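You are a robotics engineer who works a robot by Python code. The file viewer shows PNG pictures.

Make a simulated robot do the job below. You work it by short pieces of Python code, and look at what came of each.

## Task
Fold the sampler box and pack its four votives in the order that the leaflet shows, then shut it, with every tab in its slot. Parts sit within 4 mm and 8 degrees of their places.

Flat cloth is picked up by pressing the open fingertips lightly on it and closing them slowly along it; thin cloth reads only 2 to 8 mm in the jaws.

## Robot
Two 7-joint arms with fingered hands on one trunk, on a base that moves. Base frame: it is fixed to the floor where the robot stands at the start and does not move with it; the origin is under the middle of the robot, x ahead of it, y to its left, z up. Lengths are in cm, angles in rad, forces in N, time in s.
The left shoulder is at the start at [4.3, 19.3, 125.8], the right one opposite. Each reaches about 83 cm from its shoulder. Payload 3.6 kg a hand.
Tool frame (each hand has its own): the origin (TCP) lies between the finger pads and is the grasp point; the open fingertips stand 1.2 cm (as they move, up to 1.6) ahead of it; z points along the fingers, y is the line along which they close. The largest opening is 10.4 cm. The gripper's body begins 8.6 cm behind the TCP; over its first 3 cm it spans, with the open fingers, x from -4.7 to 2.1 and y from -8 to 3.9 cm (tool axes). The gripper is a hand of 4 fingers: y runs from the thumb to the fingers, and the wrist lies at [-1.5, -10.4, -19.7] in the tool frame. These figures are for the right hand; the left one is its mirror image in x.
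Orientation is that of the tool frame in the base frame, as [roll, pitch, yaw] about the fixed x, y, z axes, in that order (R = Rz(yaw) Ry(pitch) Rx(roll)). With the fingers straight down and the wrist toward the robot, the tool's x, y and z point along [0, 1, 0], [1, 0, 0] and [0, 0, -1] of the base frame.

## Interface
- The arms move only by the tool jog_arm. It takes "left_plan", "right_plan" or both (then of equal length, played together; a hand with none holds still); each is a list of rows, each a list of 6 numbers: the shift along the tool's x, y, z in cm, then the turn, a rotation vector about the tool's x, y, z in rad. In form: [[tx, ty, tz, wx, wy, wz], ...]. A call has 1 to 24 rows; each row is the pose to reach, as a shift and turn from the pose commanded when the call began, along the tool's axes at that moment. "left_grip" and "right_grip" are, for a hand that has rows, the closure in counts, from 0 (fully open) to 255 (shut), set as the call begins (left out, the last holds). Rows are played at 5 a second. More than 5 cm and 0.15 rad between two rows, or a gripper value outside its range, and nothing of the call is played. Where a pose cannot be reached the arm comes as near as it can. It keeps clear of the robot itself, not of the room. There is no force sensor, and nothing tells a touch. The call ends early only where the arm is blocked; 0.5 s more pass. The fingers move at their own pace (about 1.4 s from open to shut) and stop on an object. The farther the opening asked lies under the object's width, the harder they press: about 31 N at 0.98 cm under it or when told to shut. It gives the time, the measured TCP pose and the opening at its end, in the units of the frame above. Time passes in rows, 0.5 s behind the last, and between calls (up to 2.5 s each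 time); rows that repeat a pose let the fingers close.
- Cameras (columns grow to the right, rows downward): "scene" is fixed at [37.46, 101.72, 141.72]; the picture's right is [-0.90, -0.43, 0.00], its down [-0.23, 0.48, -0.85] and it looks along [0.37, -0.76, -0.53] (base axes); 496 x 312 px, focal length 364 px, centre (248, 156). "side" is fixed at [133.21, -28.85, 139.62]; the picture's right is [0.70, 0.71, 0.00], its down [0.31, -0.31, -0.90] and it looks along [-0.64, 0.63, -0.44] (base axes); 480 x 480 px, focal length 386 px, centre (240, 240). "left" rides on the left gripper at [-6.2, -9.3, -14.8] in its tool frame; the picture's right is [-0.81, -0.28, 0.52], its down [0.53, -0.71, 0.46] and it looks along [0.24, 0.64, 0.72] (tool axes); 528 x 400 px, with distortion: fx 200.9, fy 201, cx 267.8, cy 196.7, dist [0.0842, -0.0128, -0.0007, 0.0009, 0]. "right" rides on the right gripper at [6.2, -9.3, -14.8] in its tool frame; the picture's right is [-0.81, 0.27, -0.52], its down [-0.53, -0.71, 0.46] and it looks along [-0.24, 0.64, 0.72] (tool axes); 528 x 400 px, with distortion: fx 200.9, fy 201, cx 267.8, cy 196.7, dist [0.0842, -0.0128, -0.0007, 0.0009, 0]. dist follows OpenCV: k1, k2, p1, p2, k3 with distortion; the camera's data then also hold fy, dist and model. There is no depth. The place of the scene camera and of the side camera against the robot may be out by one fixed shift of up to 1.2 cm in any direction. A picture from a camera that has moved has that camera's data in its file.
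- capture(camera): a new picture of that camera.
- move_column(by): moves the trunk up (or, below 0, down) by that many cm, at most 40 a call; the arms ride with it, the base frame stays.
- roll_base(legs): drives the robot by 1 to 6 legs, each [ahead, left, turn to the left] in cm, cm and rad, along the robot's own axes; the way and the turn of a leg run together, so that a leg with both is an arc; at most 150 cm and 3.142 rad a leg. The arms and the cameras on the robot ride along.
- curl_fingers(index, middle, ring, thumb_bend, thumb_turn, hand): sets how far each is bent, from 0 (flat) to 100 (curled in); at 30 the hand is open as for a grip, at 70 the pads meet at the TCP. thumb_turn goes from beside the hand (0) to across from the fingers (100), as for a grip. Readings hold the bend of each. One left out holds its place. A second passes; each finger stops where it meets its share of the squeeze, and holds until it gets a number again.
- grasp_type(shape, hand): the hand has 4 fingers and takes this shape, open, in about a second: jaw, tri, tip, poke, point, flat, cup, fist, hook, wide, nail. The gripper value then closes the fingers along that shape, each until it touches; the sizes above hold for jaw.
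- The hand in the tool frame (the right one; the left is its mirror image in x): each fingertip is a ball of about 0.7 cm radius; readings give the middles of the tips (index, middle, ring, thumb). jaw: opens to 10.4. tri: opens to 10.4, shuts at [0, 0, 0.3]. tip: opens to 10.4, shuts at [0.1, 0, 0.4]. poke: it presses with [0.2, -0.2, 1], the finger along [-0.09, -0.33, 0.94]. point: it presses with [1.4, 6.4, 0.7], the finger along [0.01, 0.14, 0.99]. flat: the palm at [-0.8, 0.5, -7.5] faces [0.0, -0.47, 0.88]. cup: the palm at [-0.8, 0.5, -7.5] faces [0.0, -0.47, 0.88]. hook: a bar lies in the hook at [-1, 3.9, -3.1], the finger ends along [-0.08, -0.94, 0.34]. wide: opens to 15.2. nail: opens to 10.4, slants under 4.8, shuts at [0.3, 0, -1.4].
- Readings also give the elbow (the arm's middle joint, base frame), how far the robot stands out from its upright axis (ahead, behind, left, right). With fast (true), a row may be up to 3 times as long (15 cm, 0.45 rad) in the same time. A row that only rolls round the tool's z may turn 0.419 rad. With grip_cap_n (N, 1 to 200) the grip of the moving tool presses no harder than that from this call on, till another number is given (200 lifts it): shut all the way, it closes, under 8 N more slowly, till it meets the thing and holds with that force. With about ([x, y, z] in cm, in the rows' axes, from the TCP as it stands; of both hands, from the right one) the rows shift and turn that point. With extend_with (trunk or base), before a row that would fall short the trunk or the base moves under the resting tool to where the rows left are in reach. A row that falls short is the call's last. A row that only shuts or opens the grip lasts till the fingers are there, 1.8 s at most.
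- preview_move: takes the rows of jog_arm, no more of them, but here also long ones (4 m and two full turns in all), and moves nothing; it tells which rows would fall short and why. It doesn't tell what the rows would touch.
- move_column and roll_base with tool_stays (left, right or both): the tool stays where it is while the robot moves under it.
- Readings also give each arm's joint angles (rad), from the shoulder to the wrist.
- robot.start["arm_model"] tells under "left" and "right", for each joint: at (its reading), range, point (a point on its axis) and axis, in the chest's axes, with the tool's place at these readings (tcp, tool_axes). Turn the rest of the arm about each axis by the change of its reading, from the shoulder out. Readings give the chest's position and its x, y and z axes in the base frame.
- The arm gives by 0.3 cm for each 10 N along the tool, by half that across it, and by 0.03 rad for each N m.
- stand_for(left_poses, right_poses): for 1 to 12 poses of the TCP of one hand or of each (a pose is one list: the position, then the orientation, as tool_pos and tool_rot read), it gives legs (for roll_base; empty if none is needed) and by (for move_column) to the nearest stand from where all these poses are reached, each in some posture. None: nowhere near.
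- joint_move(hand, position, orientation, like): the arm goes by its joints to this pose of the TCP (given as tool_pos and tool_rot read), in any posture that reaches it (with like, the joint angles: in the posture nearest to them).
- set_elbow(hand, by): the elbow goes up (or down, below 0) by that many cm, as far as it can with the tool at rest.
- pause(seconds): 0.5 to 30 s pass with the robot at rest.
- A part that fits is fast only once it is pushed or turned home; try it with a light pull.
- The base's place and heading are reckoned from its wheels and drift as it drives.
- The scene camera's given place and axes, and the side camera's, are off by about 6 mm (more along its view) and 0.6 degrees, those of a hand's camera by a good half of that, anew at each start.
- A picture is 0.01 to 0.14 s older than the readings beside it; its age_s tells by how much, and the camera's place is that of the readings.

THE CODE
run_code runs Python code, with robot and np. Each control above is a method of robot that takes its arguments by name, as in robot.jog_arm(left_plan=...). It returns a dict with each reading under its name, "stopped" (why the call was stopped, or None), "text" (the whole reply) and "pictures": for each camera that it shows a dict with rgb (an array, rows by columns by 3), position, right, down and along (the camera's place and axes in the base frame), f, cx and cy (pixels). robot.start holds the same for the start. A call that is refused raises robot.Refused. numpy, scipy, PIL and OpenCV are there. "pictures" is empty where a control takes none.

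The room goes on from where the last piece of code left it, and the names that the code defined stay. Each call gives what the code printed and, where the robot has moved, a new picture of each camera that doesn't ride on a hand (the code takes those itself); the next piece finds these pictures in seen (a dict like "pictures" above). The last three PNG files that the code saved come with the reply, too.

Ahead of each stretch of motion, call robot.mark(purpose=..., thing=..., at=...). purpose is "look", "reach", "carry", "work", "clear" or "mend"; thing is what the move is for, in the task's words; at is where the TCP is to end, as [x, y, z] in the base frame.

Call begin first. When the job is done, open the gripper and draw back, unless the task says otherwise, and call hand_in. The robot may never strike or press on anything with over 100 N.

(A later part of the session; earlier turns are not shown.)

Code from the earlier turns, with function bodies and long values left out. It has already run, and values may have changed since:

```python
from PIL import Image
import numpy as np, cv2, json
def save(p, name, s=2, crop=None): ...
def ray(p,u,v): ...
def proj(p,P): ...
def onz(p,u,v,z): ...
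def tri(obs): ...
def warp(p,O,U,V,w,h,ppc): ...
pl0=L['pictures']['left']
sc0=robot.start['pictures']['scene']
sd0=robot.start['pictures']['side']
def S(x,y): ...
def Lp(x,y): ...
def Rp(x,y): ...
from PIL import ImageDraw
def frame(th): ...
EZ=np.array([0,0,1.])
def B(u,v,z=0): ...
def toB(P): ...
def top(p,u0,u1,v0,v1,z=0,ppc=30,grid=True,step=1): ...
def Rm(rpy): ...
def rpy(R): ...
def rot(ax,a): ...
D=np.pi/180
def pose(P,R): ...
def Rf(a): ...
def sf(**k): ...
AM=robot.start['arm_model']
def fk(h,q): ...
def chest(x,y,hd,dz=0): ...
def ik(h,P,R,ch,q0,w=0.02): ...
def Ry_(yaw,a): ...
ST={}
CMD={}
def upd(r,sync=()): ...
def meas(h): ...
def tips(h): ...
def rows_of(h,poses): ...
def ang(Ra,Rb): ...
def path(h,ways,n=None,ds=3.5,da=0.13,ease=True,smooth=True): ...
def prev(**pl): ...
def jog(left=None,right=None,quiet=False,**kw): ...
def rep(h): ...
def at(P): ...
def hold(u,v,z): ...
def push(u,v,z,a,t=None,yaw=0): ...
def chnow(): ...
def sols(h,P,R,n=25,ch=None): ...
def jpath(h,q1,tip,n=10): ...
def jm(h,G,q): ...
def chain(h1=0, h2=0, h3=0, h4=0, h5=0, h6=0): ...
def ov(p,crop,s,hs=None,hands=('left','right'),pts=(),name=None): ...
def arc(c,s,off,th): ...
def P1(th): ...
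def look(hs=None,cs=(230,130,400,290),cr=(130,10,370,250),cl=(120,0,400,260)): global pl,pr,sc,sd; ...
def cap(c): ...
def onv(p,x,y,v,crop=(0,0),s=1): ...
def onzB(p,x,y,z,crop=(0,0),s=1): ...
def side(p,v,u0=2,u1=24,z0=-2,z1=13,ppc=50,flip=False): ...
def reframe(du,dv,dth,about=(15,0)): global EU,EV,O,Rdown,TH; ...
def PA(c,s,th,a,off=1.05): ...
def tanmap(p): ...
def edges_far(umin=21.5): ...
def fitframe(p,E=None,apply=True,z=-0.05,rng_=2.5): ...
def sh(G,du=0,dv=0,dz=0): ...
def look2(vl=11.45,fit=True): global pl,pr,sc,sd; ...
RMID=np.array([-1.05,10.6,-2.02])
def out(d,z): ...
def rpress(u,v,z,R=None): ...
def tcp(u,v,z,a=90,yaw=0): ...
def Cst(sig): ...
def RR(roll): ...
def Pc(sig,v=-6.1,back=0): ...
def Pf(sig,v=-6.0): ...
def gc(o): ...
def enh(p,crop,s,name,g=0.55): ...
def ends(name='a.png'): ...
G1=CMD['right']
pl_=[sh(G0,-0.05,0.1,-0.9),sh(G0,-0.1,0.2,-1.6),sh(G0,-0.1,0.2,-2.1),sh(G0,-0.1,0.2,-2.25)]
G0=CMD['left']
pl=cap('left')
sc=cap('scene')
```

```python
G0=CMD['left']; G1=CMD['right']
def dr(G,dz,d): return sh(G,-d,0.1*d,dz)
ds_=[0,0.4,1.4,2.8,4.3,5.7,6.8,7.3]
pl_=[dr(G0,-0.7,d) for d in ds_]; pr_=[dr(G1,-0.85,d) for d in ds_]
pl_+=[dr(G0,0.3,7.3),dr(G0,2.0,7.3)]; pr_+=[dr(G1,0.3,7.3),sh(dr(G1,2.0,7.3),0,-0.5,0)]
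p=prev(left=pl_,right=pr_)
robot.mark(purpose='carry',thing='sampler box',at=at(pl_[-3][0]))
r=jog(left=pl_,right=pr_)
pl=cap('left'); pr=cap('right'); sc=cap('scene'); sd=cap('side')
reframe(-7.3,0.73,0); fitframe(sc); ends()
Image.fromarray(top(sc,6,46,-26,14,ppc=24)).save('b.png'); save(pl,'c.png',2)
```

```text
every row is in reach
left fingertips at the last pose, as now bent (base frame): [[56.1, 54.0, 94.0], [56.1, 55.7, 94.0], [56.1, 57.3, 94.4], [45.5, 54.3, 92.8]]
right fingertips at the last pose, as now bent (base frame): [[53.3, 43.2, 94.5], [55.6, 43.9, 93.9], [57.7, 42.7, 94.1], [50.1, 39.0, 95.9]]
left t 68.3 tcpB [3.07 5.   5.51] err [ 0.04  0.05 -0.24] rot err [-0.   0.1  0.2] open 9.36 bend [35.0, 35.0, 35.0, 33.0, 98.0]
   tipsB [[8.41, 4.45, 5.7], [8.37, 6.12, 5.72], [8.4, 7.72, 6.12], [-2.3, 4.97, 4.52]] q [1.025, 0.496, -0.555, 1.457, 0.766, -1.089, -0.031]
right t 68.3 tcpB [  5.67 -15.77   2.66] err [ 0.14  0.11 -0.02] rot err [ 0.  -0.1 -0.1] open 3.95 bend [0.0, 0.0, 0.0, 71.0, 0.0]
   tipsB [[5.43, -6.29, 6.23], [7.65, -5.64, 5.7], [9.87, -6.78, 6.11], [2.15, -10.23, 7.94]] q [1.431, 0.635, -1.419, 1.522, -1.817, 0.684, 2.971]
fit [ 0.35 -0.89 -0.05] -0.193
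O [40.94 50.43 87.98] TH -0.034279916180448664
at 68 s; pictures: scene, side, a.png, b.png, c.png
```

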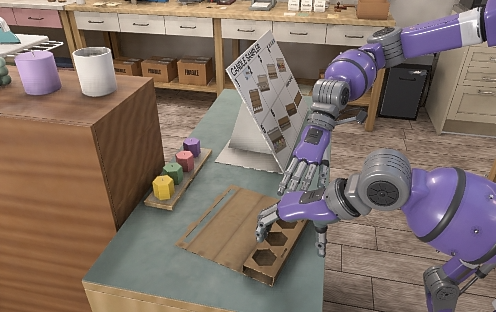

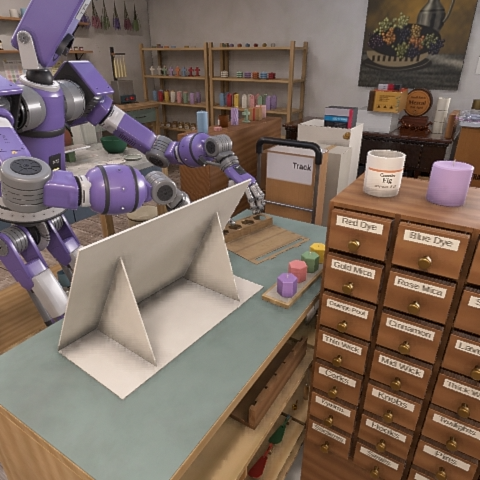

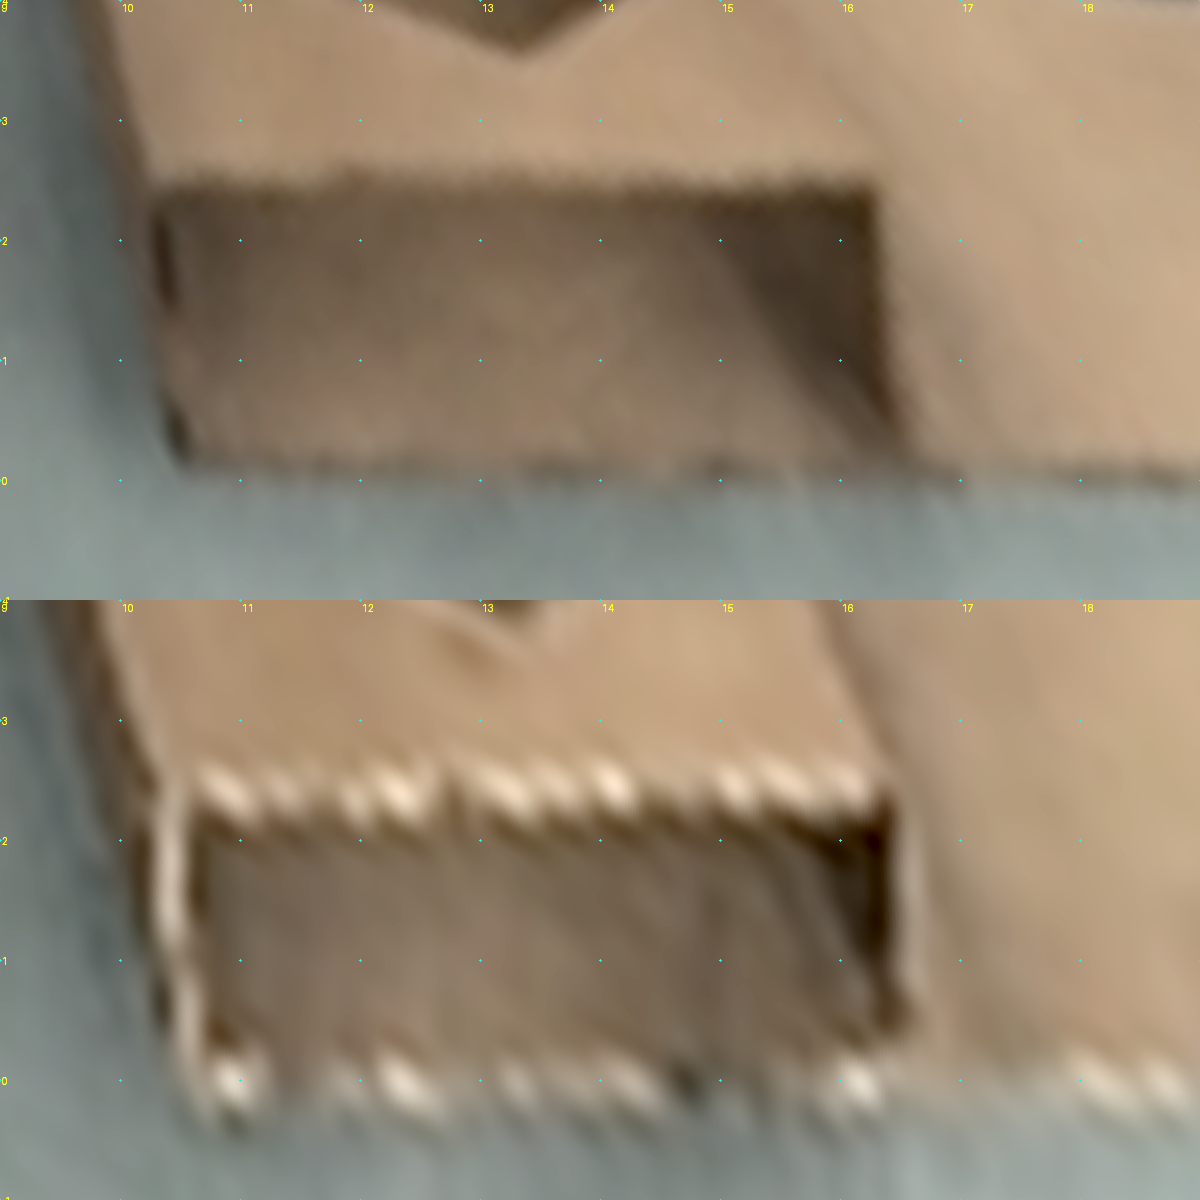

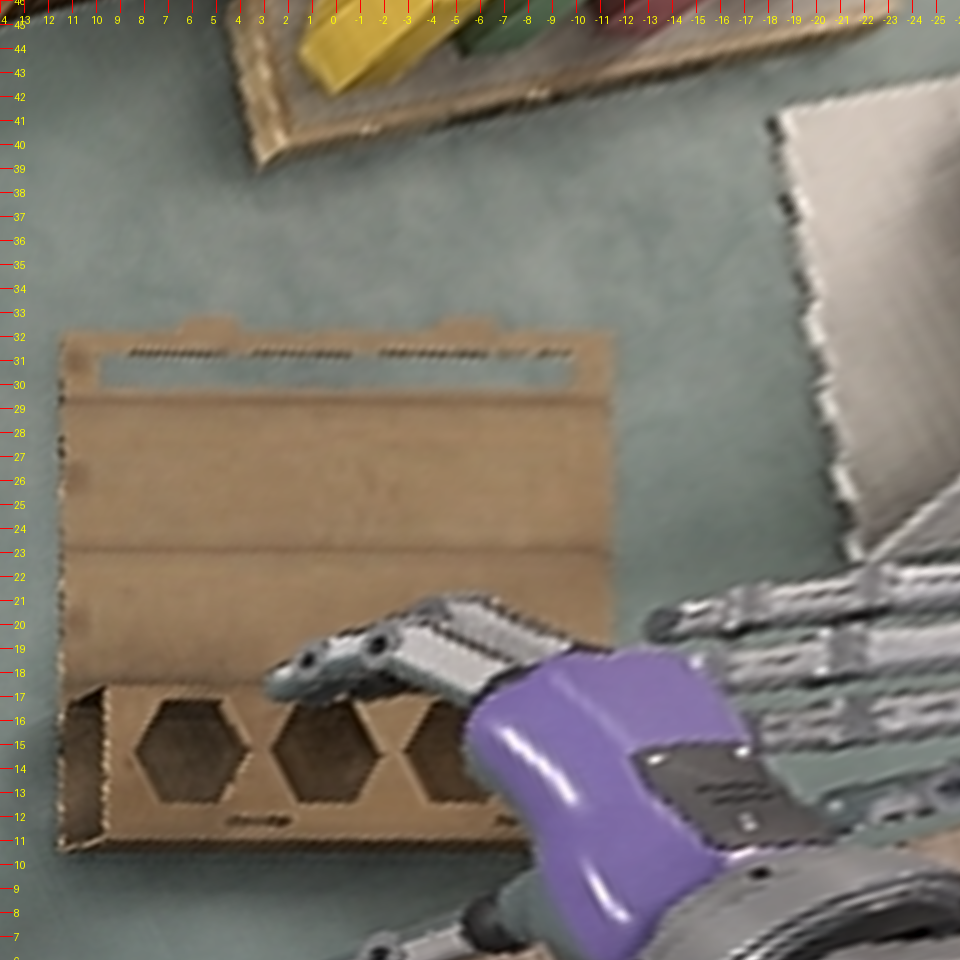

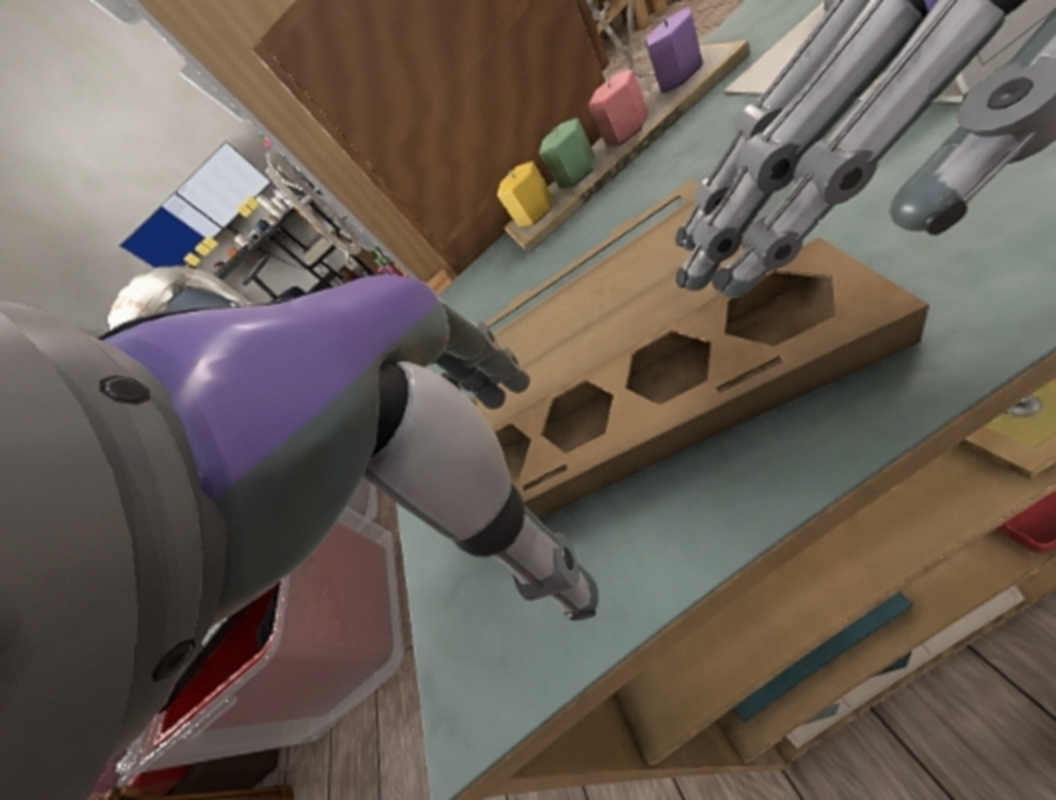

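```python
def topW(p,x0,x1,y0,y1,z,ppc=40):
    a=warp(p,[x1,y1,z],[0,-1,0],[-1,0,0],y1-y0,x1-x0,ppc); im=Image.fromarray(a); d=ImageDraw.Draw(im)
    for x in range(int(np.ceil(x0)),int(x1)+1):
        d.text((2,(x1-x)*ppc-5),str(x),fill=(255,255,0))
        for y in range(int(np.ceil(y0)),int(y1)+1):
            X,Y=(y1-y)*ppc,(x1-x)*ppc; d.point([X,Y],fill=(0,255,255))
    for y in range(int(np.ceil(y0)),int(y1)+1): d.text(((y1-y)*ppc-5,2),str(y),fill=(255,255,0))
    return np.array(im)
x=fitframe(sd,apply=False); x=fitframe(pl,apply=False)
Image.fromarray(np.vstack([topW(p,80,92,27,54,93.15,38) for p in(sc,sd,pl)])).save('a.png')
def SC(x,y): return (sc,x,y)
print('cab front-left top',tri([(sc,92.5,123),(pl,254/2,50/2)]))
print('cab front-right top',tri([(sc0,152.5,76.5),(sd0,333,197),(pl0,470/2,122/2)]))
save(sc,'b.png',5,(0,40,230,260)); save(sd,'c.png',4,(230,130,480,380))
```

```text
fit [-1.08  0.59 -0.  ] -0.097
fit [ 0.94  0.74 -0.01] -0.094
cab front-left top (array([ 87.56,  61.27, 112.12]), [0.15, 0.15])
cab front-right top (array([ 93.41,  37.1 , 112.51]), [0.39, 0.54, 0.35])
at 68 s; pictures: a.png, b.png, c.png
```

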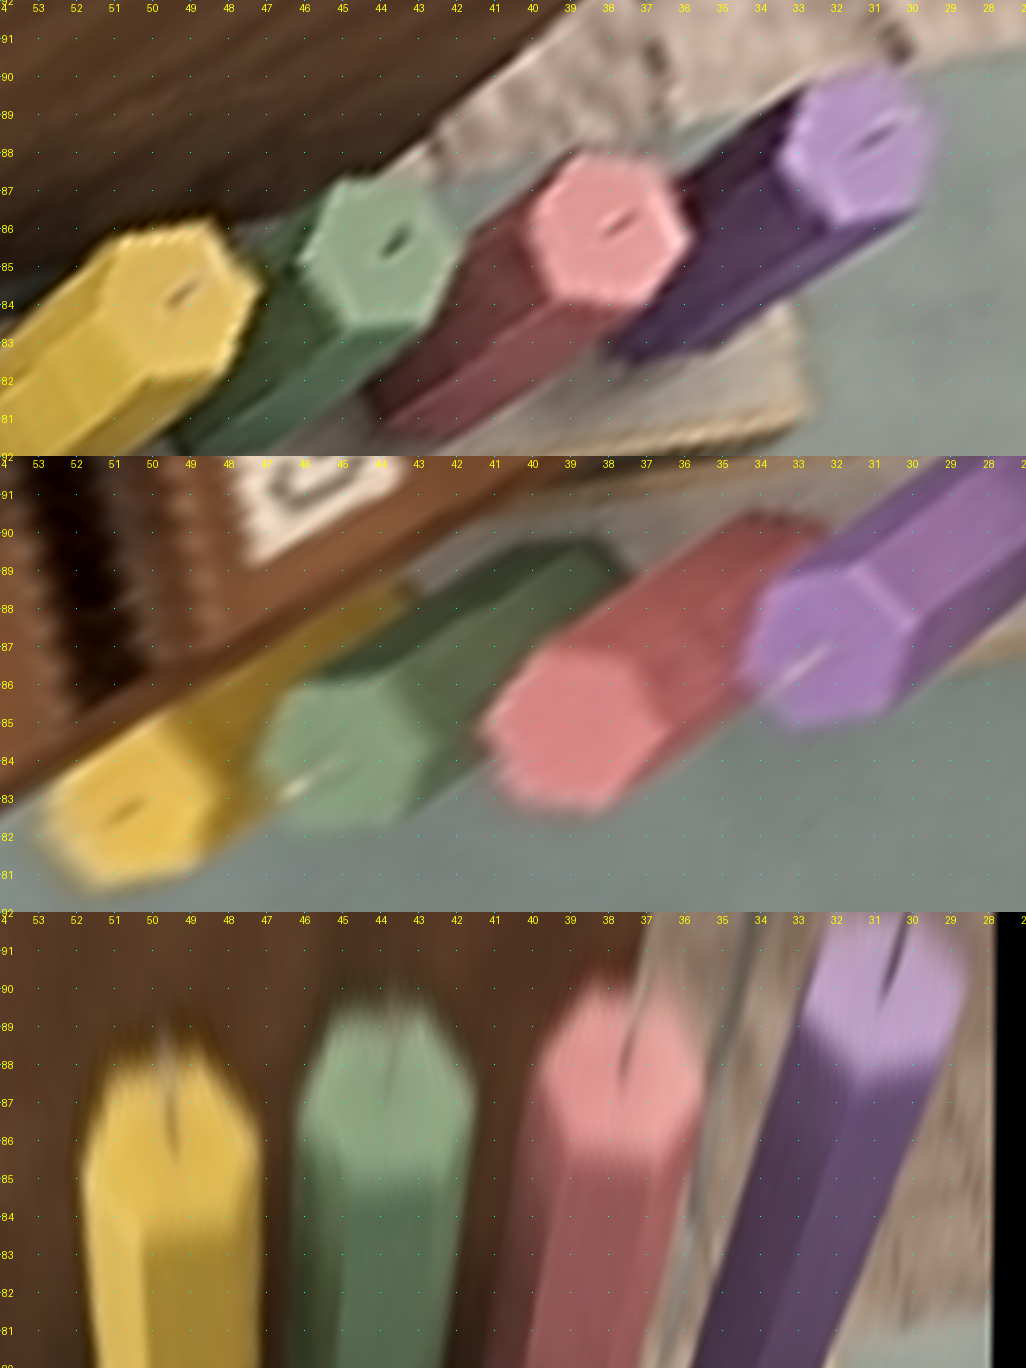

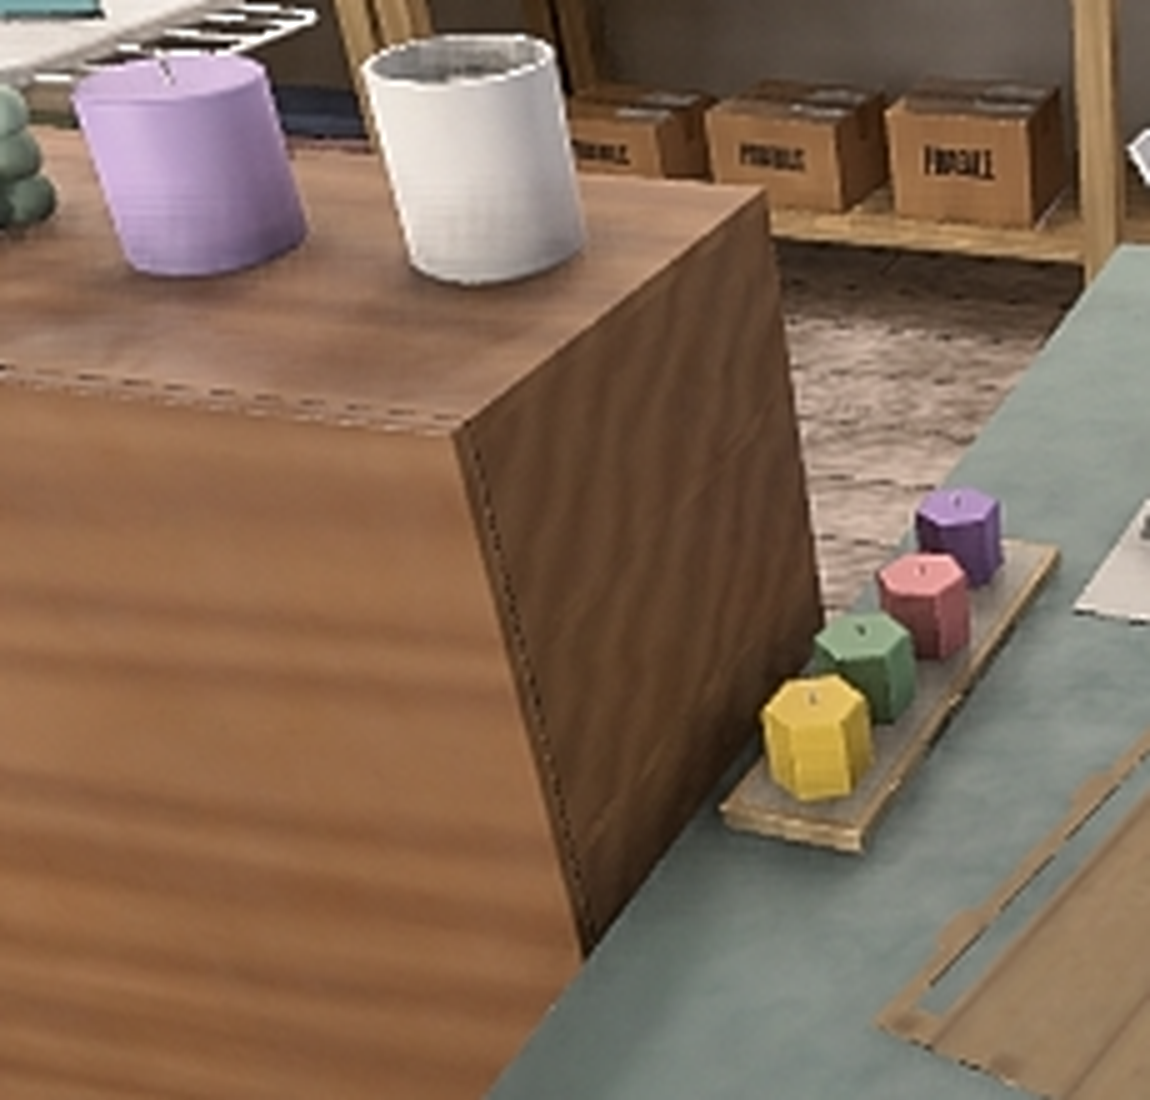

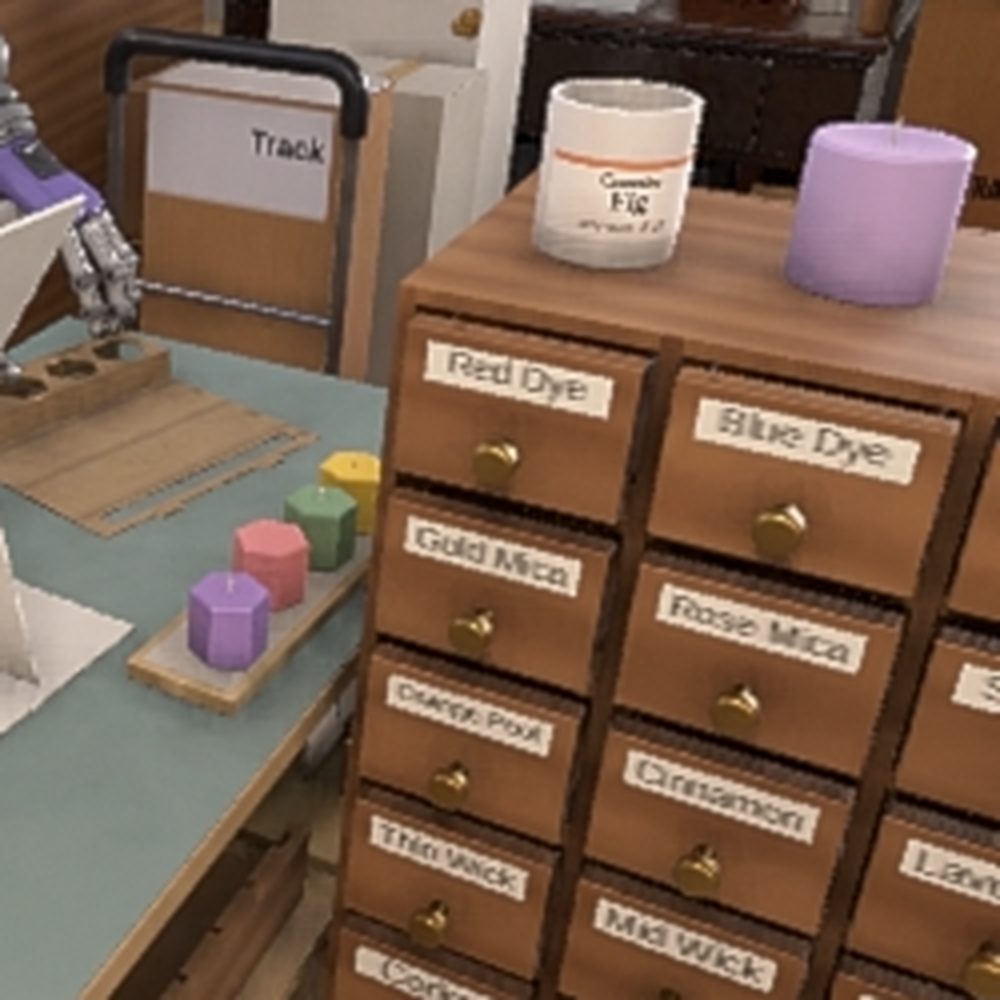

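```python
def RW(yaw,a=90): return rot(EZ,yaw*D)@rot([0,1,0],(a-90)*D)@np.array([[0,1,0],[1,0,0],[0,0,-1.]])
VOT=dict(yellow=([84.2,49.4],10),green=([85.4,44.0],4),pink=([86.0,38.0],-3),purple=([88.3,31.4],-46))
LP=[(np.r_[VOT[k][0],92.7],RW(VOT[k][1],86)) for k in VOT]+[(np.r_[VOT['purple'][0],98.5],RW(-46,86))]+[tcp(13.6,8.1,3.8),tcp(13.6,-8.1,3.8),tcp(31.7,0,0.5),tcp(12,0,13,80),tcp(14,0,4)]
RPs=[rpress(13.5,-9.2,4.9,Ry_(85,84)),rpress(12.5,-6,6.3,Ry_(85,84))]
print(sf(left_poses=[pose(*g) for g in LP],right_poses=[pose(*g) for g in RPs]))
def margin(h,q): lo,hi=np.array(AM[h]['range']).T; return round(float(np.min(np.minimum(q-lo,hi-q))),2)
for (x,y,hd,dz) in [(20,16,0.1,0),(20,16,0.1,-6),(22,18,0.0,-6),(22,22,0.1,-8),(19,24,-0.1,-6),(21,26,0.0,-6)]:
    ch=chest(x,y,hd,dz); print('stand',x,y,hd,dz)
    for g in LP:
        q,e,pts=ik('left',*g,ch,np.array([1.0,0.5,-0.55,1.4,0.77,-1.1,0.])); print('  L',q,round(e,2),margin('left',q),'el',pts[3],round(np.linalg.norm(pts[5]-pts[1]),1))
    for g in RPs[:1]:
        q,e,pts=ik('right',*g,ch,np.array([1.0,0.6,-0.8,1.6,-1.8,0.9,2.4])); print('  R',q,round(e,2),margin('right',q),'el',pts[3],round(np.linalg.norm(pts[5]-pts[1]),1))
```

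```text
([[15.0, -15.0, 0.0], [0.0, 0.0, -0.262]], -30.0)
stand 20 16 0.1 0
  L [ 1.15  0.46 -0.51  1.14  0.47 -1.08  0.32] 0.0 0.86 el [ 43.62  50.34 108.29] 53.7
  L [ 1.18  0.38 -0.55  1.11  0.48 -1.07  0.28] 0.0 0.78 el [ 44.99  48.16 108.32] 54.0
  L [ 1.2   0.3  -0.6   1.1   0.49 -1.07  0.23] 0.0 0.7 el [ 46.12  45.81 108.31] 54.2
  L [ 1.6   0.07 -0.97  0.19  1.57 -0.94 -1.06] 0.44 0.16 el [ 52.54  38.31 118.45] 60.3
  L [ 1.56  0.09 -0.48  0.44  1.01 -1.14 -0.89] 0.0 0.41 el [ 52.26  40.08 118.16] 59.8
  L [ 0.1   0.66  0.42  2.06  0.85 -1.34 -0.12] 0.0 0.45 el [ 17.54  55.29 101.85] 35.9
  L [ 0.3   1.06 -0.39  2.4   0.49 -1.23  0.8 ] 0.0 0.11 el [ 21.9   62.46 109.61] 27.2
  L [ 0.79  0.69 -0.42  1.58  0.66 -1.13  0.22] 0.0 0.88 el [ 33.86  55.77 104.82] 46.4
  L [-0.03  0.76  0.49  2.46  0.87 -1.33  0.22] 0.61 0.05 el [ 14.92  57.48 104.54] 25.6
  L [ 0.04  0.89  0.12  2.26  0.72 -1.21  0.34] 0.0 0.25 el [ 17.22  59.69 106.34] 31.0
  R [ 0.78  0.28 -0.98  2.   -2.41  1.24  2.95] 0.0 0.05 el [41.73 -7.43 99.1 ] 37.5
stand 20 16 0.1 -6
  L [ 1.22  0.49 -0.5   1.22  0.5  -1.23  0.33] 0.0 0.78 el [ 44.45  51.3  104.27] 52.5
  L [ 1.25  0.41 -0.55  1.2   0.51 -1.22  0.3 ] 0.0 0.79 el [ 45.89  49.08 104.31] 52.8
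  L [ 1.27  0.33 -0.59  1.19  0.52 -1.21  0.25] 0.0 0.73 el [ 47.09  46.69 104.31] 52.9
  L [ 1.56  0.09 -0.48  0.45  1.01 -1.15 -0.88] 0.0 0.42 el [ 52.26  40.13 112.18] 59.8
  L [ 1.63  0.14 -0.59  0.56  1.1  -1.23 -0.76] 0.0 0.53 el [ 52.45  41.49 114.07] 59.3
  L [ 0.17  0.74  0.48  2.14  0.93 -1.49 -0.03] 0.0 0.37 el [19.19 57.48 97.54] 34.0
  L [ 0.94  1.35 -0.91  2.46  0.72 -1.17  1.03] 0.75 0.05 el [ 25.93  66.07 113.35] 25.6
  L [ 0.87  0.73 -0.4   1.68  0.72 -1.27  0.25] 0.0 0.73 el [ 34.9   56.97 100.69] 44.5
  L [ 0.11  0.92  0.56  2.46  1.07 -1.46  0.33] 1.31 0.05 el [ 18.26  61.11 101.99] 25.6
  L [ 0.19  0.78  0.26  2.34  0.8  -1.5   0.26] 0.0 0.17 el [19.87 57.89 97.87] 28.8
  R [ 0.78  0.17 -0.83  2.1  -2.41  1.49  2.95] 0.0 0.05 el [41.75 -4.15 92.73] 35.1
stand 22 18 0.0 -6
  L [ 1.05  0.62 -0.4   1.48  0.49 -1.32  0.44] 0.0 0.69 el [ 45.55  54.6  102.29] 48.3
  L [ 1.1   0.54 -0.47  1.46  0.49 -1.32  0.41] 0.0 0.69 el [ 47.27  52.36 102.22] 48.7
  L [ 1.14  0.46 -0.52  1.44  0.49 -1.31  0.36] 0.0 0.69 el [ 48.77  49.81 102.08] 48.9
  L [ 1.35  0.32 -0.54  0.97  1.03 -1.23 -0.58] 0.0 0.72 el [ 53.15  45.81 106.37] 55.8
  L [ 1.43  0.34 -0.53  1.02  1.04 -1.33 -0.52] 0.0 0.68 el [ 54.09  46.2  108.75] 55.2
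  L [-0.    0.6   0.72  2.29  0.92 -1.57 -0.07] 0.0 0.23 el [20.43 56.5  95.69] 30.2
  L [ 1.23  1.5  -1.26  2.46  0.82 -1.04  1.09] 3.78 0.05 el [ 30.73  68.22 117.38] 25.6
  L [ 0.65  0.83 -0.24  1.87  0.7  -1.3   0.36] 0.0 0.64 el [ 35.78  59.93 100.37] 40.4
  L [-0.1   0.85  0.85  2.46  1.24 -1.5   0.26] 3.99 0.05 el [ 20.27  62.25 101.75] 25.6
  L [-0.1   0.8   0.48  2.46  0.84 -1.44  0.34] 0.57 0.05 el [20.03 60.7  99.86] 25.6
  R [ 0.79  0.17 -0.91  2.13 -2.39  1.49  2.95] 0.0 0.05 el [41.7  -4.14 92.76] 34.1
stand 22 22 0.1 -8
  L [ 1.18  0.44 -0.52  1.44  0.42 -1.39  0.47] 0.0 0.62 el [ 46.4   55.94 100.94] 49.1
  L [ 1.22  0.36 -0.57  1.39  0.42 -1.37  0.43] 0.0 0.64 el [ 48.01  53.45 101.2 ] 49.8
  L [ 1.26  0.28 -0.64  1.35  0.45 -1.34  0.4 ] 0.0 0.67 el [ 49.4   51.02 101.72] 50.5
  L [ 1.49  0.15 -0.71  0.82  1.08 -1.17 -0.55] 0.0 0.55 el [ 53.26  47.29 107.52] 57.3
  L [ 1.57  0.15 -0.68  0.86  1.06 -1.27 -0.49] 0.0 0.55 el [ 53.99  47.43 109.99] 57.0
  L [ 0.17  0.68  0.44  2.37  0.86 -1.63  0.13] 0.0 0.14 el [21.28 62.12 94.27] 28.0
  L [ 1.48  1.16 -1.37  2.46  0.85 -1.35  1.19] 3.61 0.05 el [ 35.55  70.32 112.28] 25.6
  L [ 0.86  0.68 -0.44  1.87  0.63 -1.42  0.41] 0.0 0.59 el [37.41 61.72 97.7 ] 40.4
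  L [ 0.29  1.17  0.35  2.46  1.24 -1.44  0.57] 4.96 0.05 el [ 23.67  70.86 106.52] 25.6
  L [ 1.22  1.5  -1.14  2.46  0.87 -1.05  0.98] 1.47 0.05 el [ 25.68  72.87 115.71] 25.6
  R [ 0.69  0.28 -0.7   2.31 -2.33  1.6   2.95] 0.0 0.05 el [41.77 -2.12 90.16] 29.6
stand 19 24 -0.1 -6
  L [ 1.06  0.61 -0.41  1.48  0.42 -1.36  0.54] 0.0 0.65 el [ 46.39  57.55 102.22] 48.4
  L [ 1.12  0.52 -0.47  1.43  0.41 -1.34  0.49] 0.0 0.67 el [ 48.1   54.86 102.32] 49.2
  L [ 1.17  0.42 -0.53  1.38  0.42 -1.32  0.44] 0.0 0.69 el [ 49.52  51.93 102.48] 50.0
  L [ 1.39  0.3  -0.54  0.88  0.98 -1.17 -0.53] 0.0 0.7 el [ 53.39  47.73 107.35] 56.8
  L [ 1.47  0.31 -0.54  0.93  0.98 -1.28 -0.47] 0.0 0.71 el [ 54.24  48.09 109.69] 56.2
  L [-0.13  0.69  0.65  2.4   0.84 -1.48  0.21] 0.0 0.11 el [19.19 64.7  98.16] 27.2
  L [ 1.36  1.29 -1.34  2.46  0.76 -1.32  1.3 ] 3.89 0.05 el [ 37.96  70.89 114.6 ] 25.6
  L [ 0.66  0.77 -0.24  1.89  0.59 -1.37  0.46] 0.0 0.62 el [37.38 63.   99.26] 39.9
  L [ 0.01  0.99  0.67  2.46  1.18 -1.53  0.5 ] 5.97 0.05 el [ 25.12  69.99 104.22] 25.6
  L [-0.11  1.1   0.3   2.46  0.8  -1.32  0.73] 1.97 0.05 el [ 24.72  71.13 106.39] 25.6
  R [ 1.02  0.37 -1.04  2.08 -2.11  1.27  2.93] 0.0 0.07 el [40.68 -6.49 97.84] 35.4
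stand 21 26 0.0 -6
  L [ 1.1   0.48 -0.49  1.49  0.36 -1.4   0.56] 0.0 0.61 el [ 46.97  58.43 101.53] 48.0
  L [ 1.15  0.38 -0.54  1.43  0.36 -1.37  0.51] 0.0 0.63 el [ 48.62  55.59 101.76] 49.1
  L [ 1.2   0.29 -0.6   1.37  0.37 -1.34  0.46] 0.0 0.67 el [ 50.    52.68 102.2 ] 50.1
  L [ 1.41  0.18 -0.64  0.88  0.97 -1.15 -0.48] 0.0 0.58 el [ 53.73  49.13 107.55] 56.8
  L [ 1.5   0.2  -0.64  0.93  0.99 -1.25 -0.42] 0.0 0.6 el [ 54.61  49.65 110.03] 56.3
  L [-0.05  0.76  0.45  2.46  0.79 -1.48  0.32] 0.0 0.05 el [19.73 67.75 98.61] 25.6
  L [ 1.5   1.07 -1.49  2.46  0.74 -1.45  1.39] 3.94 0.05 el [ 41.49  71.25 113.29] 25.6
  L [ 0.78  0.7  -0.42  1.92  0.55 -1.4   0.52] 0.0 0.6 el [38.32 64.55 98.87] 39.3
  L [ 0.24  1.25  0.28  2.46  1.21 -1.39  0.71] 6.92 0.05 el [ 27.24  75.16 110.48] 25.6
  L [ 1.22  1.46 -1.23  2.46  0.78 -1.09  1.12] 2.71 0.05 el [ 30.58  76.03 116.76] 25.6
  R [ 0.85  0.49 -0.89  2.25 -2.16  1.34  2.95] 0.0 0.05 el [41.22 -5.93 96.11] 31.2
at 68 s; pictures: scene, side
```

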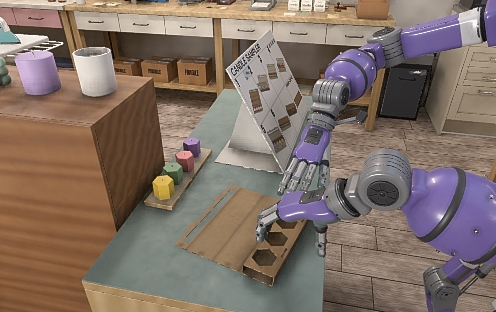

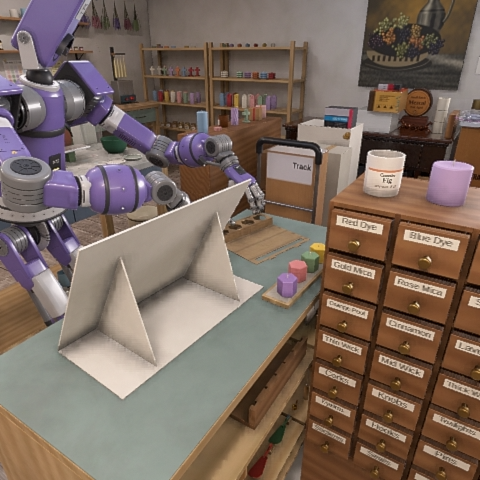

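```python
for (x,y,hd,dz) in [(23.5,5,0.0,0),(25,6,0.1,0),(26,5,0.2,0),(23,8,-0.1,0),(24.5,8,0.1,0),(24.5,7,0.1,-4)]:
    ch=chest(x,y,hd,dz); print('stand',x,y,hd,dz)
    for g in LP:
        q,e,pts=ik('left',*g,ch,np.array([1.0,0.7,-0.55,1.4,0.77,-1.1,0.])); print('  L',q,round(e,2),margin('left',q),'el',pts[3],round(np.linalg.norm(pts[5]-pts[1]),1))
    for g in RPs[:1]+[rpress(13.5,-9.2,4.9,Ry_(95,84))]:
        q,e,pts=ik('right',*g,ch,np.array([1.0,0.4,-0.8,1.6,-1.8,0.9,2.2])); print('  R',q,round(e,2),margin('right',q),'el',pts[3],round(np.linalg.norm(pts[5]-pts[1]),1))
print(ST['stands out'],ST['robot x, y, heading'],ST['trunk travel left (down, up)'],ST['chest position'])
```

```text
stand 23.5 5 0.0 0
  L [ 0.98  0.8  -0.39  1.2   0.75 -0.99  0.18] 0.0 1.01 el [ 43.58  46.02 109.77] 52.9
  L [ 1.    0.75 -0.43  1.25  0.74 -1.02  0.17] 0.0 0.99 el [ 44.71  44.59 109.07] 52.2
  L [ 1.02  0.69 -0.47  1.3   0.73 -1.04  0.14] 0.0 0.96 el [ 45.7   43.04 108.32] 51.3
  L [ 1.29  0.48 -0.47  0.77  1.22 -1.18 -0.95] 0.0 0.73 el [ 52.44  37.59 111.97] 57.8
  L [ 1.33  0.51 -0.44  0.89  1.18 -1.3  -0.84] 0.0 0.71 el [ 52.64  38.53 113.33] 56.7
  L [-0.06  0.66  0.85  1.8   1.08 -1.36 -0.5 ] 0.0 0.65 el [ 20.86  45.19 103.44] 41.9
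  L [ 1.06  1.82 -1.48  2.33  0.38 -0.52  1.24] 0.0 0.18 el [ 24.49  55.26 129.64] 29.1
  L [ 0.49  1.01 -0.16  1.54  1.   -0.94  0.03] 0.0 0.98 el [ 33.34  50.43 109.45] 47.2
  L [ 0.04  0.44  1.06  2.26  1.08 -1.63 -0.37] 0.0 0.25 el [21.49 39.82 99.28] 30.9
  L [ 1.02  1.89 -1.43  2.09  0.79 -0.25  0.82] 0.0 0.42 el [ 23.53  54.88 131.36] 35.2
  R [ 0.77 -0.13 -1.11  1.7  -2.62  1.26  2.95] 0.0 0.05 el [42.17 -7.52 98.86] 44.0
  R [ 0.94 -0.1  -1.16  1.59 -2.34  1.18  2.8 ] 0.0 0.2 el [ 46.53  -8.52 101.45] 46.2
stand 25 6 0.1 0
  L [ 1.05  0.7  -0.45  1.21  0.69 -1.03  0.19] 0.0 0.98 el [ 43.61  46.39 109.02] 52.7
  L [ 1.06  0.64 -0.49  1.25  0.69 -1.05  0.17] 0.0 0.96 el [ 44.77  44.88 108.41] 52.1
  L [ 1.07  0.57 -0.54  1.3   0.69 -1.07  0.14] 0.0 0.94 el [ 45.8   43.24 107.75] 51.3
  L [ 1.32  0.37 -0.54  0.76  1.2  -1.17 -0.93] 0.0 0.73 el [ 52.37  38.21 112.01] 57.9
  L [ 1.36  0.4  -0.49  0.88  1.15 -1.29 -0.82] 0.0 0.71 el [ 52.61  39.04 113.28] 56.7
  L [-0.07  0.76  0.68  1.84  1.12 -1.26 -0.41] 0.0 0.67 el [ 18.98  47.7  105.13] 41.0
  L [-0.4   0.99  0.41  2.36  0.77 -1.    0.38] 0.0 0.16 el [ 15.98  51.44 112.  ] 28.5
  L [ 0.65  0.96 -0.35  1.56  0.95 -0.96  0.07] 0.0 0.95 el [ 33.31  51.32 108.92] 46.8
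  L [ 0.06  0.47  0.92  2.3   1.07 -1.6  -0.31] 0.0 0.21 el [20.31 41.27 99.54] 29.9
  L [ 0.77  1.81 -1.15  2.12  0.74 -0.31  0.86] 0.0 0.39 el [ 23.11  56.33 130.61] 34.4
  R [ 0.66 -0.07 -1.02  1.84 -2.71  1.33  2.95] 0.0 0.05 el [42.35 -6.9  97.16] 41.1
  R [ 0.88  0.01 -1.1   1.74 -2.41  1.23  2.87] 0.0 0.13 el [48.27 -8.64 99.94] 43.2
stand 26 5 0.2 0
  L [ 1.13  0.59 -0.51  1.12  0.69 -1.01  0.12] 0.0 0.99 el [ 43.77  44.78 109.27] 53.9
  L [ 1.14  0.53 -0.55  1.17  0.69 -1.03  0.11] 0.0 0.93 el [ 44.78  43.32 108.68] 53.3
  L [ 1.16  0.51 -0.67  1.23  0.73 -1.03  0.12] 0.0 0.91 el [ 45.61  42.57 108.8 ] 52.4
  L [ 1.4   0.24 -0.55  0.61  1.18 -1.17 -1.03] 0.0 0.57 el [ 52.69  36.2  113.53] 59.0
  L [ 1.45  0.3  -0.61  0.76  1.22 -1.26 -0.88] 0.0 0.71 el [ 52.49  38.   115.  ] 57.9
  L [ 0.06  0.83  0.5   1.79  1.14 -1.23 -0.41] 0.0 0.72 el [ 18.75  47.79 105.91] 42.1
  L [ 0.72  1.62 -1.01  2.31  0.57 -0.62  0.98] 0.0 0.2 el [ 21.71  55.77 125.69] 29.6
  L [ 0.78  0.85 -0.43  1.49  0.94 -1.   -0.02] 0.0 1.01 el [ 33.36  49.4  107.81] 48.0
  L [ 0.03  0.61  0.77  2.26  1.12 -1.47 -0.26] 0.0 0.26 el [ 17.54  42.91 101.79] 31.1
  L [ 0.65  1.71 -0.93  2.07  0.97 -0.38  0.58] 0.0 0.44 el [ 21.04  55.57 128.15] 35.6
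  R [ 0.59 -0.07 -0.94  1.89 -2.79  1.36  2.95] 0.0 0.05 el [42.56 -6.61 96.38] 39.9
  R [ 0.83  0.05 -1.05  1.8  -2.48  1.25  2.93] 0.0 0.07 el [49.83 -8.78 99.16] 41.8
stand 23 8 -0.1 0
  L [ 0.82  0.9  -0.29  1.35  0.72 -1.02  0.32] 0.0 0.99 el [ 43.47  49.39 109.54] 50.6
  L [ 0.87  0.84 -0.35  1.38  0.71 -1.04  0.3 ] 0.0 0.96 el [ 44.9   47.79 108.76] 50.0
  L [ 0.91  0.77 -0.41  1.42  0.7  -1.07  0.26] 0.0 0.94 el [ 46.21  46.04 107.98] 49.3
  L [ 1.17  0.59 -0.43  0.97  1.21 -1.17 -0.81] 0.0 0.84 el [ 52.28  40.97 110.24] 55.8
  L [ 1.23  0.63 -0.42  1.07  1.2  -1.28 -0.71] 0.0 0.73 el [ 52.78  41.91 111.98] 54.7
  L [-0.23  0.59  0.96  1.92  1.1  -1.31 -0.42] 0.0 0.59 el [ 19.53  47.21 104.01] 39.2
  L [ 1.05  1.88 -1.56  2.42  0.17 -0.58  1.48] 0.0 0.09 el [ 27.6   57.69 130.94] 26.7
  L [ 0.26  0.93  0.13  1.66  0.89 -1.02  0.07] 0.0 0.85 el [ 33.32  51.66 107.2 ] 44.8
  L [-0.03  0.34  1.18  2.37  1.09 -1.65 -0.34] 0.0 0.15 el [21.64 40.61 98.67] 28.1
  L [ 1.17  1.98 -1.65  2.19  0.49 -0.3   1.12] 0.0 0.32 el [ 24.65  57.21 132.01] 32.6
  R [ 0.81 -0.1  -1.17  1.73 -2.53  1.25  2.92] 0.0 0.08 el [41.28 -7.3  99.23] 43.5
  R [ 0.96 -0.09 -1.2   1.6  -2.27  1.19  2.74] 0.0 0.26 el [ 44.87  -7.94 101.66] 46.0
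stand 24.5 8 0.1 0
  L [ 1.05  0.67 -0.47  1.24  0.65 -1.05  0.24] 0.0 0.96 el [ 43.57  47.69 108.62] 52.3
  L [ 1.07  0.6  -0.51  1.27  0.64 -1.06  0.21] 0.0 0.94 el [ 44.84  46.05 108.09] 51.8
  L [ 1.08  0.54 -0.55  1.31  0.65 -1.08  0.18] 0.0 0.93 el [ 45.96  44.26 107.52] 51.2
  L [ 1.34  0.35 -0.59  0.77  1.21 -1.14 -0.89] 0.0 0.73 el [ 52.28  39.47 112.12] 57.9
  L [ 1.38  0.39 -0.57  0.89  1.18 -1.26 -0.78] 0.0 0.75 el [ 52.5   40.55 113.58] 56.7
  L [-0.07  0.75  0.65  1.91  1.08 -1.26 -0.34] 0.0 0.61 el [ 18.3   49.39 104.87] 39.5
  L [ 0.76  1.67 -1.12  2.39  0.4  -0.68  1.21] 0.0 0.12 el [ 24.52  58.88 126.78] 27.5
  L [ 0.66  0.93 -0.37  1.59  0.9  -0.98  0.12] 0.0 0.92 el [ 33.34  52.78 108.32] 46.1
  L [ 0.04  0.46  0.87  2.36  1.04 -1.58 -0.25] 0.0 0.15 el [19.56 42.97 99.43] 28.4
  L [ 0.93  1.77 -1.27  2.17  0.71 -0.41  0.87] 0.0 0.34 el [ 22.38  58.5  129.05] 33.2
  R [ 0.67 -0.01 -1.01  1.89 -2.67  1.33  2.95] 0.0 0.05 el [42.25 -6.79 97.  ] 39.9
  R [ 0.87  0.07 -1.09  1.79 -2.38  1.23  2.86] 0.0 0.14 el [47.88 -8.48 99.8 ] 42.1
stand 24.5 7 0.1 -4
  L [ 1.1   0.7  -0.45  1.27  0.69 -1.13  0.22] 0.0 0.88 el [ 43.93  47.65 106.2 ] 51.8
  L [ 1.12  0.64 -0.5   1.31  0.69 -1.15  0.2 ] 0.0 0.86 el [ 45.25  46.04 105.65] 51.2
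  L [ 1.14  0.57 -0.54  1.35  0.69 -1.17  0.18] 0.0 0.84 el [ 46.43  44.3  105.05] 50.5
  L [ 1.37  0.38 -0.56  0.83  1.19 -1.23 -0.84] 0.0 0.78 el [ 52.37  39.5  109.27] 57.2
  L [ 1.43  0.39 -0.5   0.91  1.14 -1.35 -0.76] 0.0 0.66 el [ 52.99  39.83 111.  ] 56.5
  L [ 0.06  0.71  0.74  1.93  1.06 -1.47 -0.37] 0.0 0.54 el [20.88 47.99 99.63] 39.1
  L [ 0.91  1.77 -1.14  2.43  0.61 -0.66  1.08] 0.0 0.08 el [ 22.6   57.49 125.5 ] 26.3
  L [ 0.7   0.97 -0.33  1.64  0.95 -1.06  0.12] 0.0 0.88 el [ 33.44  52.73 105.81] 45.3
  L [ 0.04  0.62  0.92  2.35  1.15 -1.6  -0.14] 0.0 0.16 el [19.71 45.95 98.14] 28.5
  L [-0.04  0.69  0.63  2.2   0.98 -1.43 -0.11] 0.0 0.31 el [18.69 47.2  99.56] 32.5
  R [ 0.68 -0.1  -0.96  1.93 -2.69  1.47  2.95] 0.0 0.05 el [42.34 -4.96 93.57] 39.0
  R [ 0.95  0.03 -1.08  1.83 -2.35  1.31  2.94] 0.0 0.06 el [49.75 -8.06 97.32] 41.3
[68.9, 26.0, 40.4, 42.5] [4.3, 11.83, 0.493] [-48.3, 5.3] [6.37, 12.65, 126.48]
at 68 s; pictures: none, as the robot has not moved
```

```python
GP=rpress(10.5,-21,8.5,Ry_(88,84)); print(GP[0])
q0=np.array(ST['right_joint angles']); print(q0)
qP,e,pts=ik('right',*GP,chnow(),np.array([1.2,0.8,-1.2,1.9,1.0,-0.9,0.2])); print(qP,e)
jpath('right',qP,RMID)
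q,e,pts=ik('right',*GP,chest(23.5,5.5,0.05),qP); print(q,e,pts[3],np.linalg.norm(pts[5]-pts[1]))
q,e,pts=ik('right',*RPs[0],chest(23.5,5.5,0.05),q); print(q,e,pts[3])
print(toB(meas('left')[0]))
```

```text
[48.96 18.85 93.36]
[ 1.43  0.64 -1.42  1.52 -1.82  0.68  2.97]
[ 1.13  1.12 -1.13  2.03  1.32 -0.74 -0.21] 0.00015318780637621653
0.0 tip [14.9  -5.94  5.76] tcp [ 13.38 -16.21   2.65] wrist [ 14.29 -28.71  21.19] elbow [  7.21 -56.31  26.32]
0.11 tip [10.86 -4.99 11.38] tcp [ 10.38 -14.42   6.05] wrist [ 14.11 -30.51  21.14] elbow [  6.93 -58.12  26.04]
0.22 tip [10.19 -5.28 17.52] tcp [  9.8  -13.25  10.18] wrist [ 13.87 -32.29  21.2 ] elbow [  6.57 -59.92  25.85]
0.33 tip [12.27 -6.61 22.37] tcp [ 11.42 -13.13  13.76] wrist [ 13.56 -34.06  21.34] elbow [  6.15 -61.7   25.77]
0.44 tip [15.87 -8.62 24.79] tcp [ 14.36 -14.27  15.66] wrist [ 13.18 -35.81  21.57] elbow [  5.66 -63.45  25.8 ]
0.56 tip [ 19.53 -10.98  24.33] tcp [ 17.27 -16.61  15.35] wrist [ 12.73 -37.52  21.89] elbow [  5.12 -65.16  25.95]
0.67 tip [ 21.79 -13.42  21.29] tcp [ 18.78 -19.87  13.11] wrist [ 12.2  -39.18  22.29] elbow [  4.52 -66.82  26.21]
0.78 tip [ 21.38 -15.83  16.57] tcp [ 17.94 -23.63   9.87] wrist [ 11.6  -40.79  22.76] elbow [  3.88 -68.43  26.58]
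0.89 tip [ 17.59 -18.29  11.7 ] tcp [ 14.55 -27.53   6.91] wrist [ 10.92 -42.32  23.3 ] elbow [  3.21 -69.98  27.07]
1.0 tip [ 10.5 -21.    8.5] tcp [  9.1  -31.29   5.38] wrist [ 10.16 -43.79  23.91] elbow [  2.5  -71.45  27.67]
[ 1.09  0.39 -1.35  2.22  0.76 -1.14  0.18] 4.6546759931456905e-05 [ 50.32 -21.73 104.78] 32.038673391336154
[ 1.1   0.03 -1.4   1.75  0.67 -1.06  0.18] 7.699861559489946e-05 [ 50.75 -10.48 103.83]
[9.77 4.35 5.51]
at 68 s; pictures: none, as the robot has not moved
```

```python
robot.mark(purpose='clear',thing='sampler box',at=at(GP[0]))
r=jm('right',GP,qP)
x,y,hd=ST['robot x, y, heading']; dth=0.05-hd; d=rot(EZ,-hd-dth/2)@np.array([23.5-x,5.5-y,0])/np.sinc(dth/2/np.pi); print(d,dth)
robot.mark(purpose='reach',thing='pink votive',at=[86.0,38.0,92.6])
r=upd(robot.roll_base(legs=[[float(d[0]),float(d[1]),float(dth)]],tool_stays='both')); print(r['text'])
rep('left'); rep('right')
for h in('left','right'): CMD[h]=meas(h)
pl=cap('left'); pr=cap('right'); sc=cap('scene'); fitframe(sc,apply=False); ends()
```

```text
right t 72.5 tcpB [  9.04 -31.29   5.29] err [-0.05 -0.   -0.09] rot err [ 0.2 -0.2 -0.1] open 3.99 bend [0.0, 0.0, 0.0, 71.0, 0.0]
   tipsB [[8.15, -21.87, 9.0], [10.47, -21.03, 8.36], [12.64, -22.06, 8.77], [5.16, -26.01, 10.57]] q [1.107, 1.114, -1.103, 2.037, 1.307, -0.744, -0.211]
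[ 16.93 -11.34   0.  ] -0.443
time: 78.5
left_tool_pos: [51.56, 54.24, 93.49]
left_tool_rot: [3.02, 0.006, 1.59]
left_opening: 9.35
left_shape: jaw
left_bend: [35.0, 35.0, 35.0, 33.0, 98.0]
left_fingertips: [[-0.61, 5.32, 0.45], [1.06, 5.3, 0.43], [2.66, 5.39, 0.03], [0.03, -5.45, 0.34]]
left_joint angles: [-0.637, 0.812, 0.883, 2.066, 1.258, -0.831, -0.204]
left_elbow: [10.64, 48.29, 112.75]
right_tool_pos: [49.21, 18.72, 93.34]
right_tool_rot: [3.037, -0.002, 3.063]
right_opening: 4.02
right_shape: fingers
right_bend: [0.0, 0.0, 0.0, 71.0, 0.0]
right_fingertips: [[1.08, 9.9, -2.78], [-1.05, 10.58, -1.94], [-3.26, 9.68, -2.44], [4.06, 5.67, -4.71]]
right_joint angles: [1.1, 0.386, -1.358, 2.215, 0.752, -1.145, 0.199]
right_elbow: [50.44, -21.87, 104.93]
trunk travel left (down, up): [-48.2, 5.4]
robot x, y, heading: [23.64, 5.3, 0.047]
stands out: [37.1, 26.0, 55.7, 34.8]
chest position: [26.01, 5.41, 126.43]
chest axes: [[0.9472, 0.0428, -0.3176], [-0.0452, 0.999, 0.0], [0.3173, 0.0144, 0.9482]]
left t 78.5 tcpB [10.48  4.17  5.51] err [ 0.75 -0.14 -0.24] rot err [-0.3  0.  -0.5] open 9.35 bend [35.0, 35.0, 35.0, 33.0, 98.0]
   tipsB [[15.84, 3.85, 5.71], [15.73, 5.51, 5.72], [15.68, 7.11, 6.12], [5.12, 3.9, 4.51]] q [-0.637, 0.812, 0.883, 2.066, 1.258, -0.831, -0.204]
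right t 78.5 tcpB [  9.35 -31.41   5.36] err [ 0.26 -0.12 -0.02] rot err [-0.   0.1 -0.5] open 4.02 bend [0.0, 0.0, 0.0, 71.0, 0.0]
   tipsB [[8.7, -21.82, 9.16], [10.86, -21.15, 8.39], [13.03, -22.19, 8.79], [5.53, -26.09, 10.64]] q [1.1, 0.386, -1.358, 2.215, 0.752, -1.145, 0.199]
fit [-0.01 -0.01 -0.  ] -0.193
at 79 s; pictures: scene, side, a.png
```

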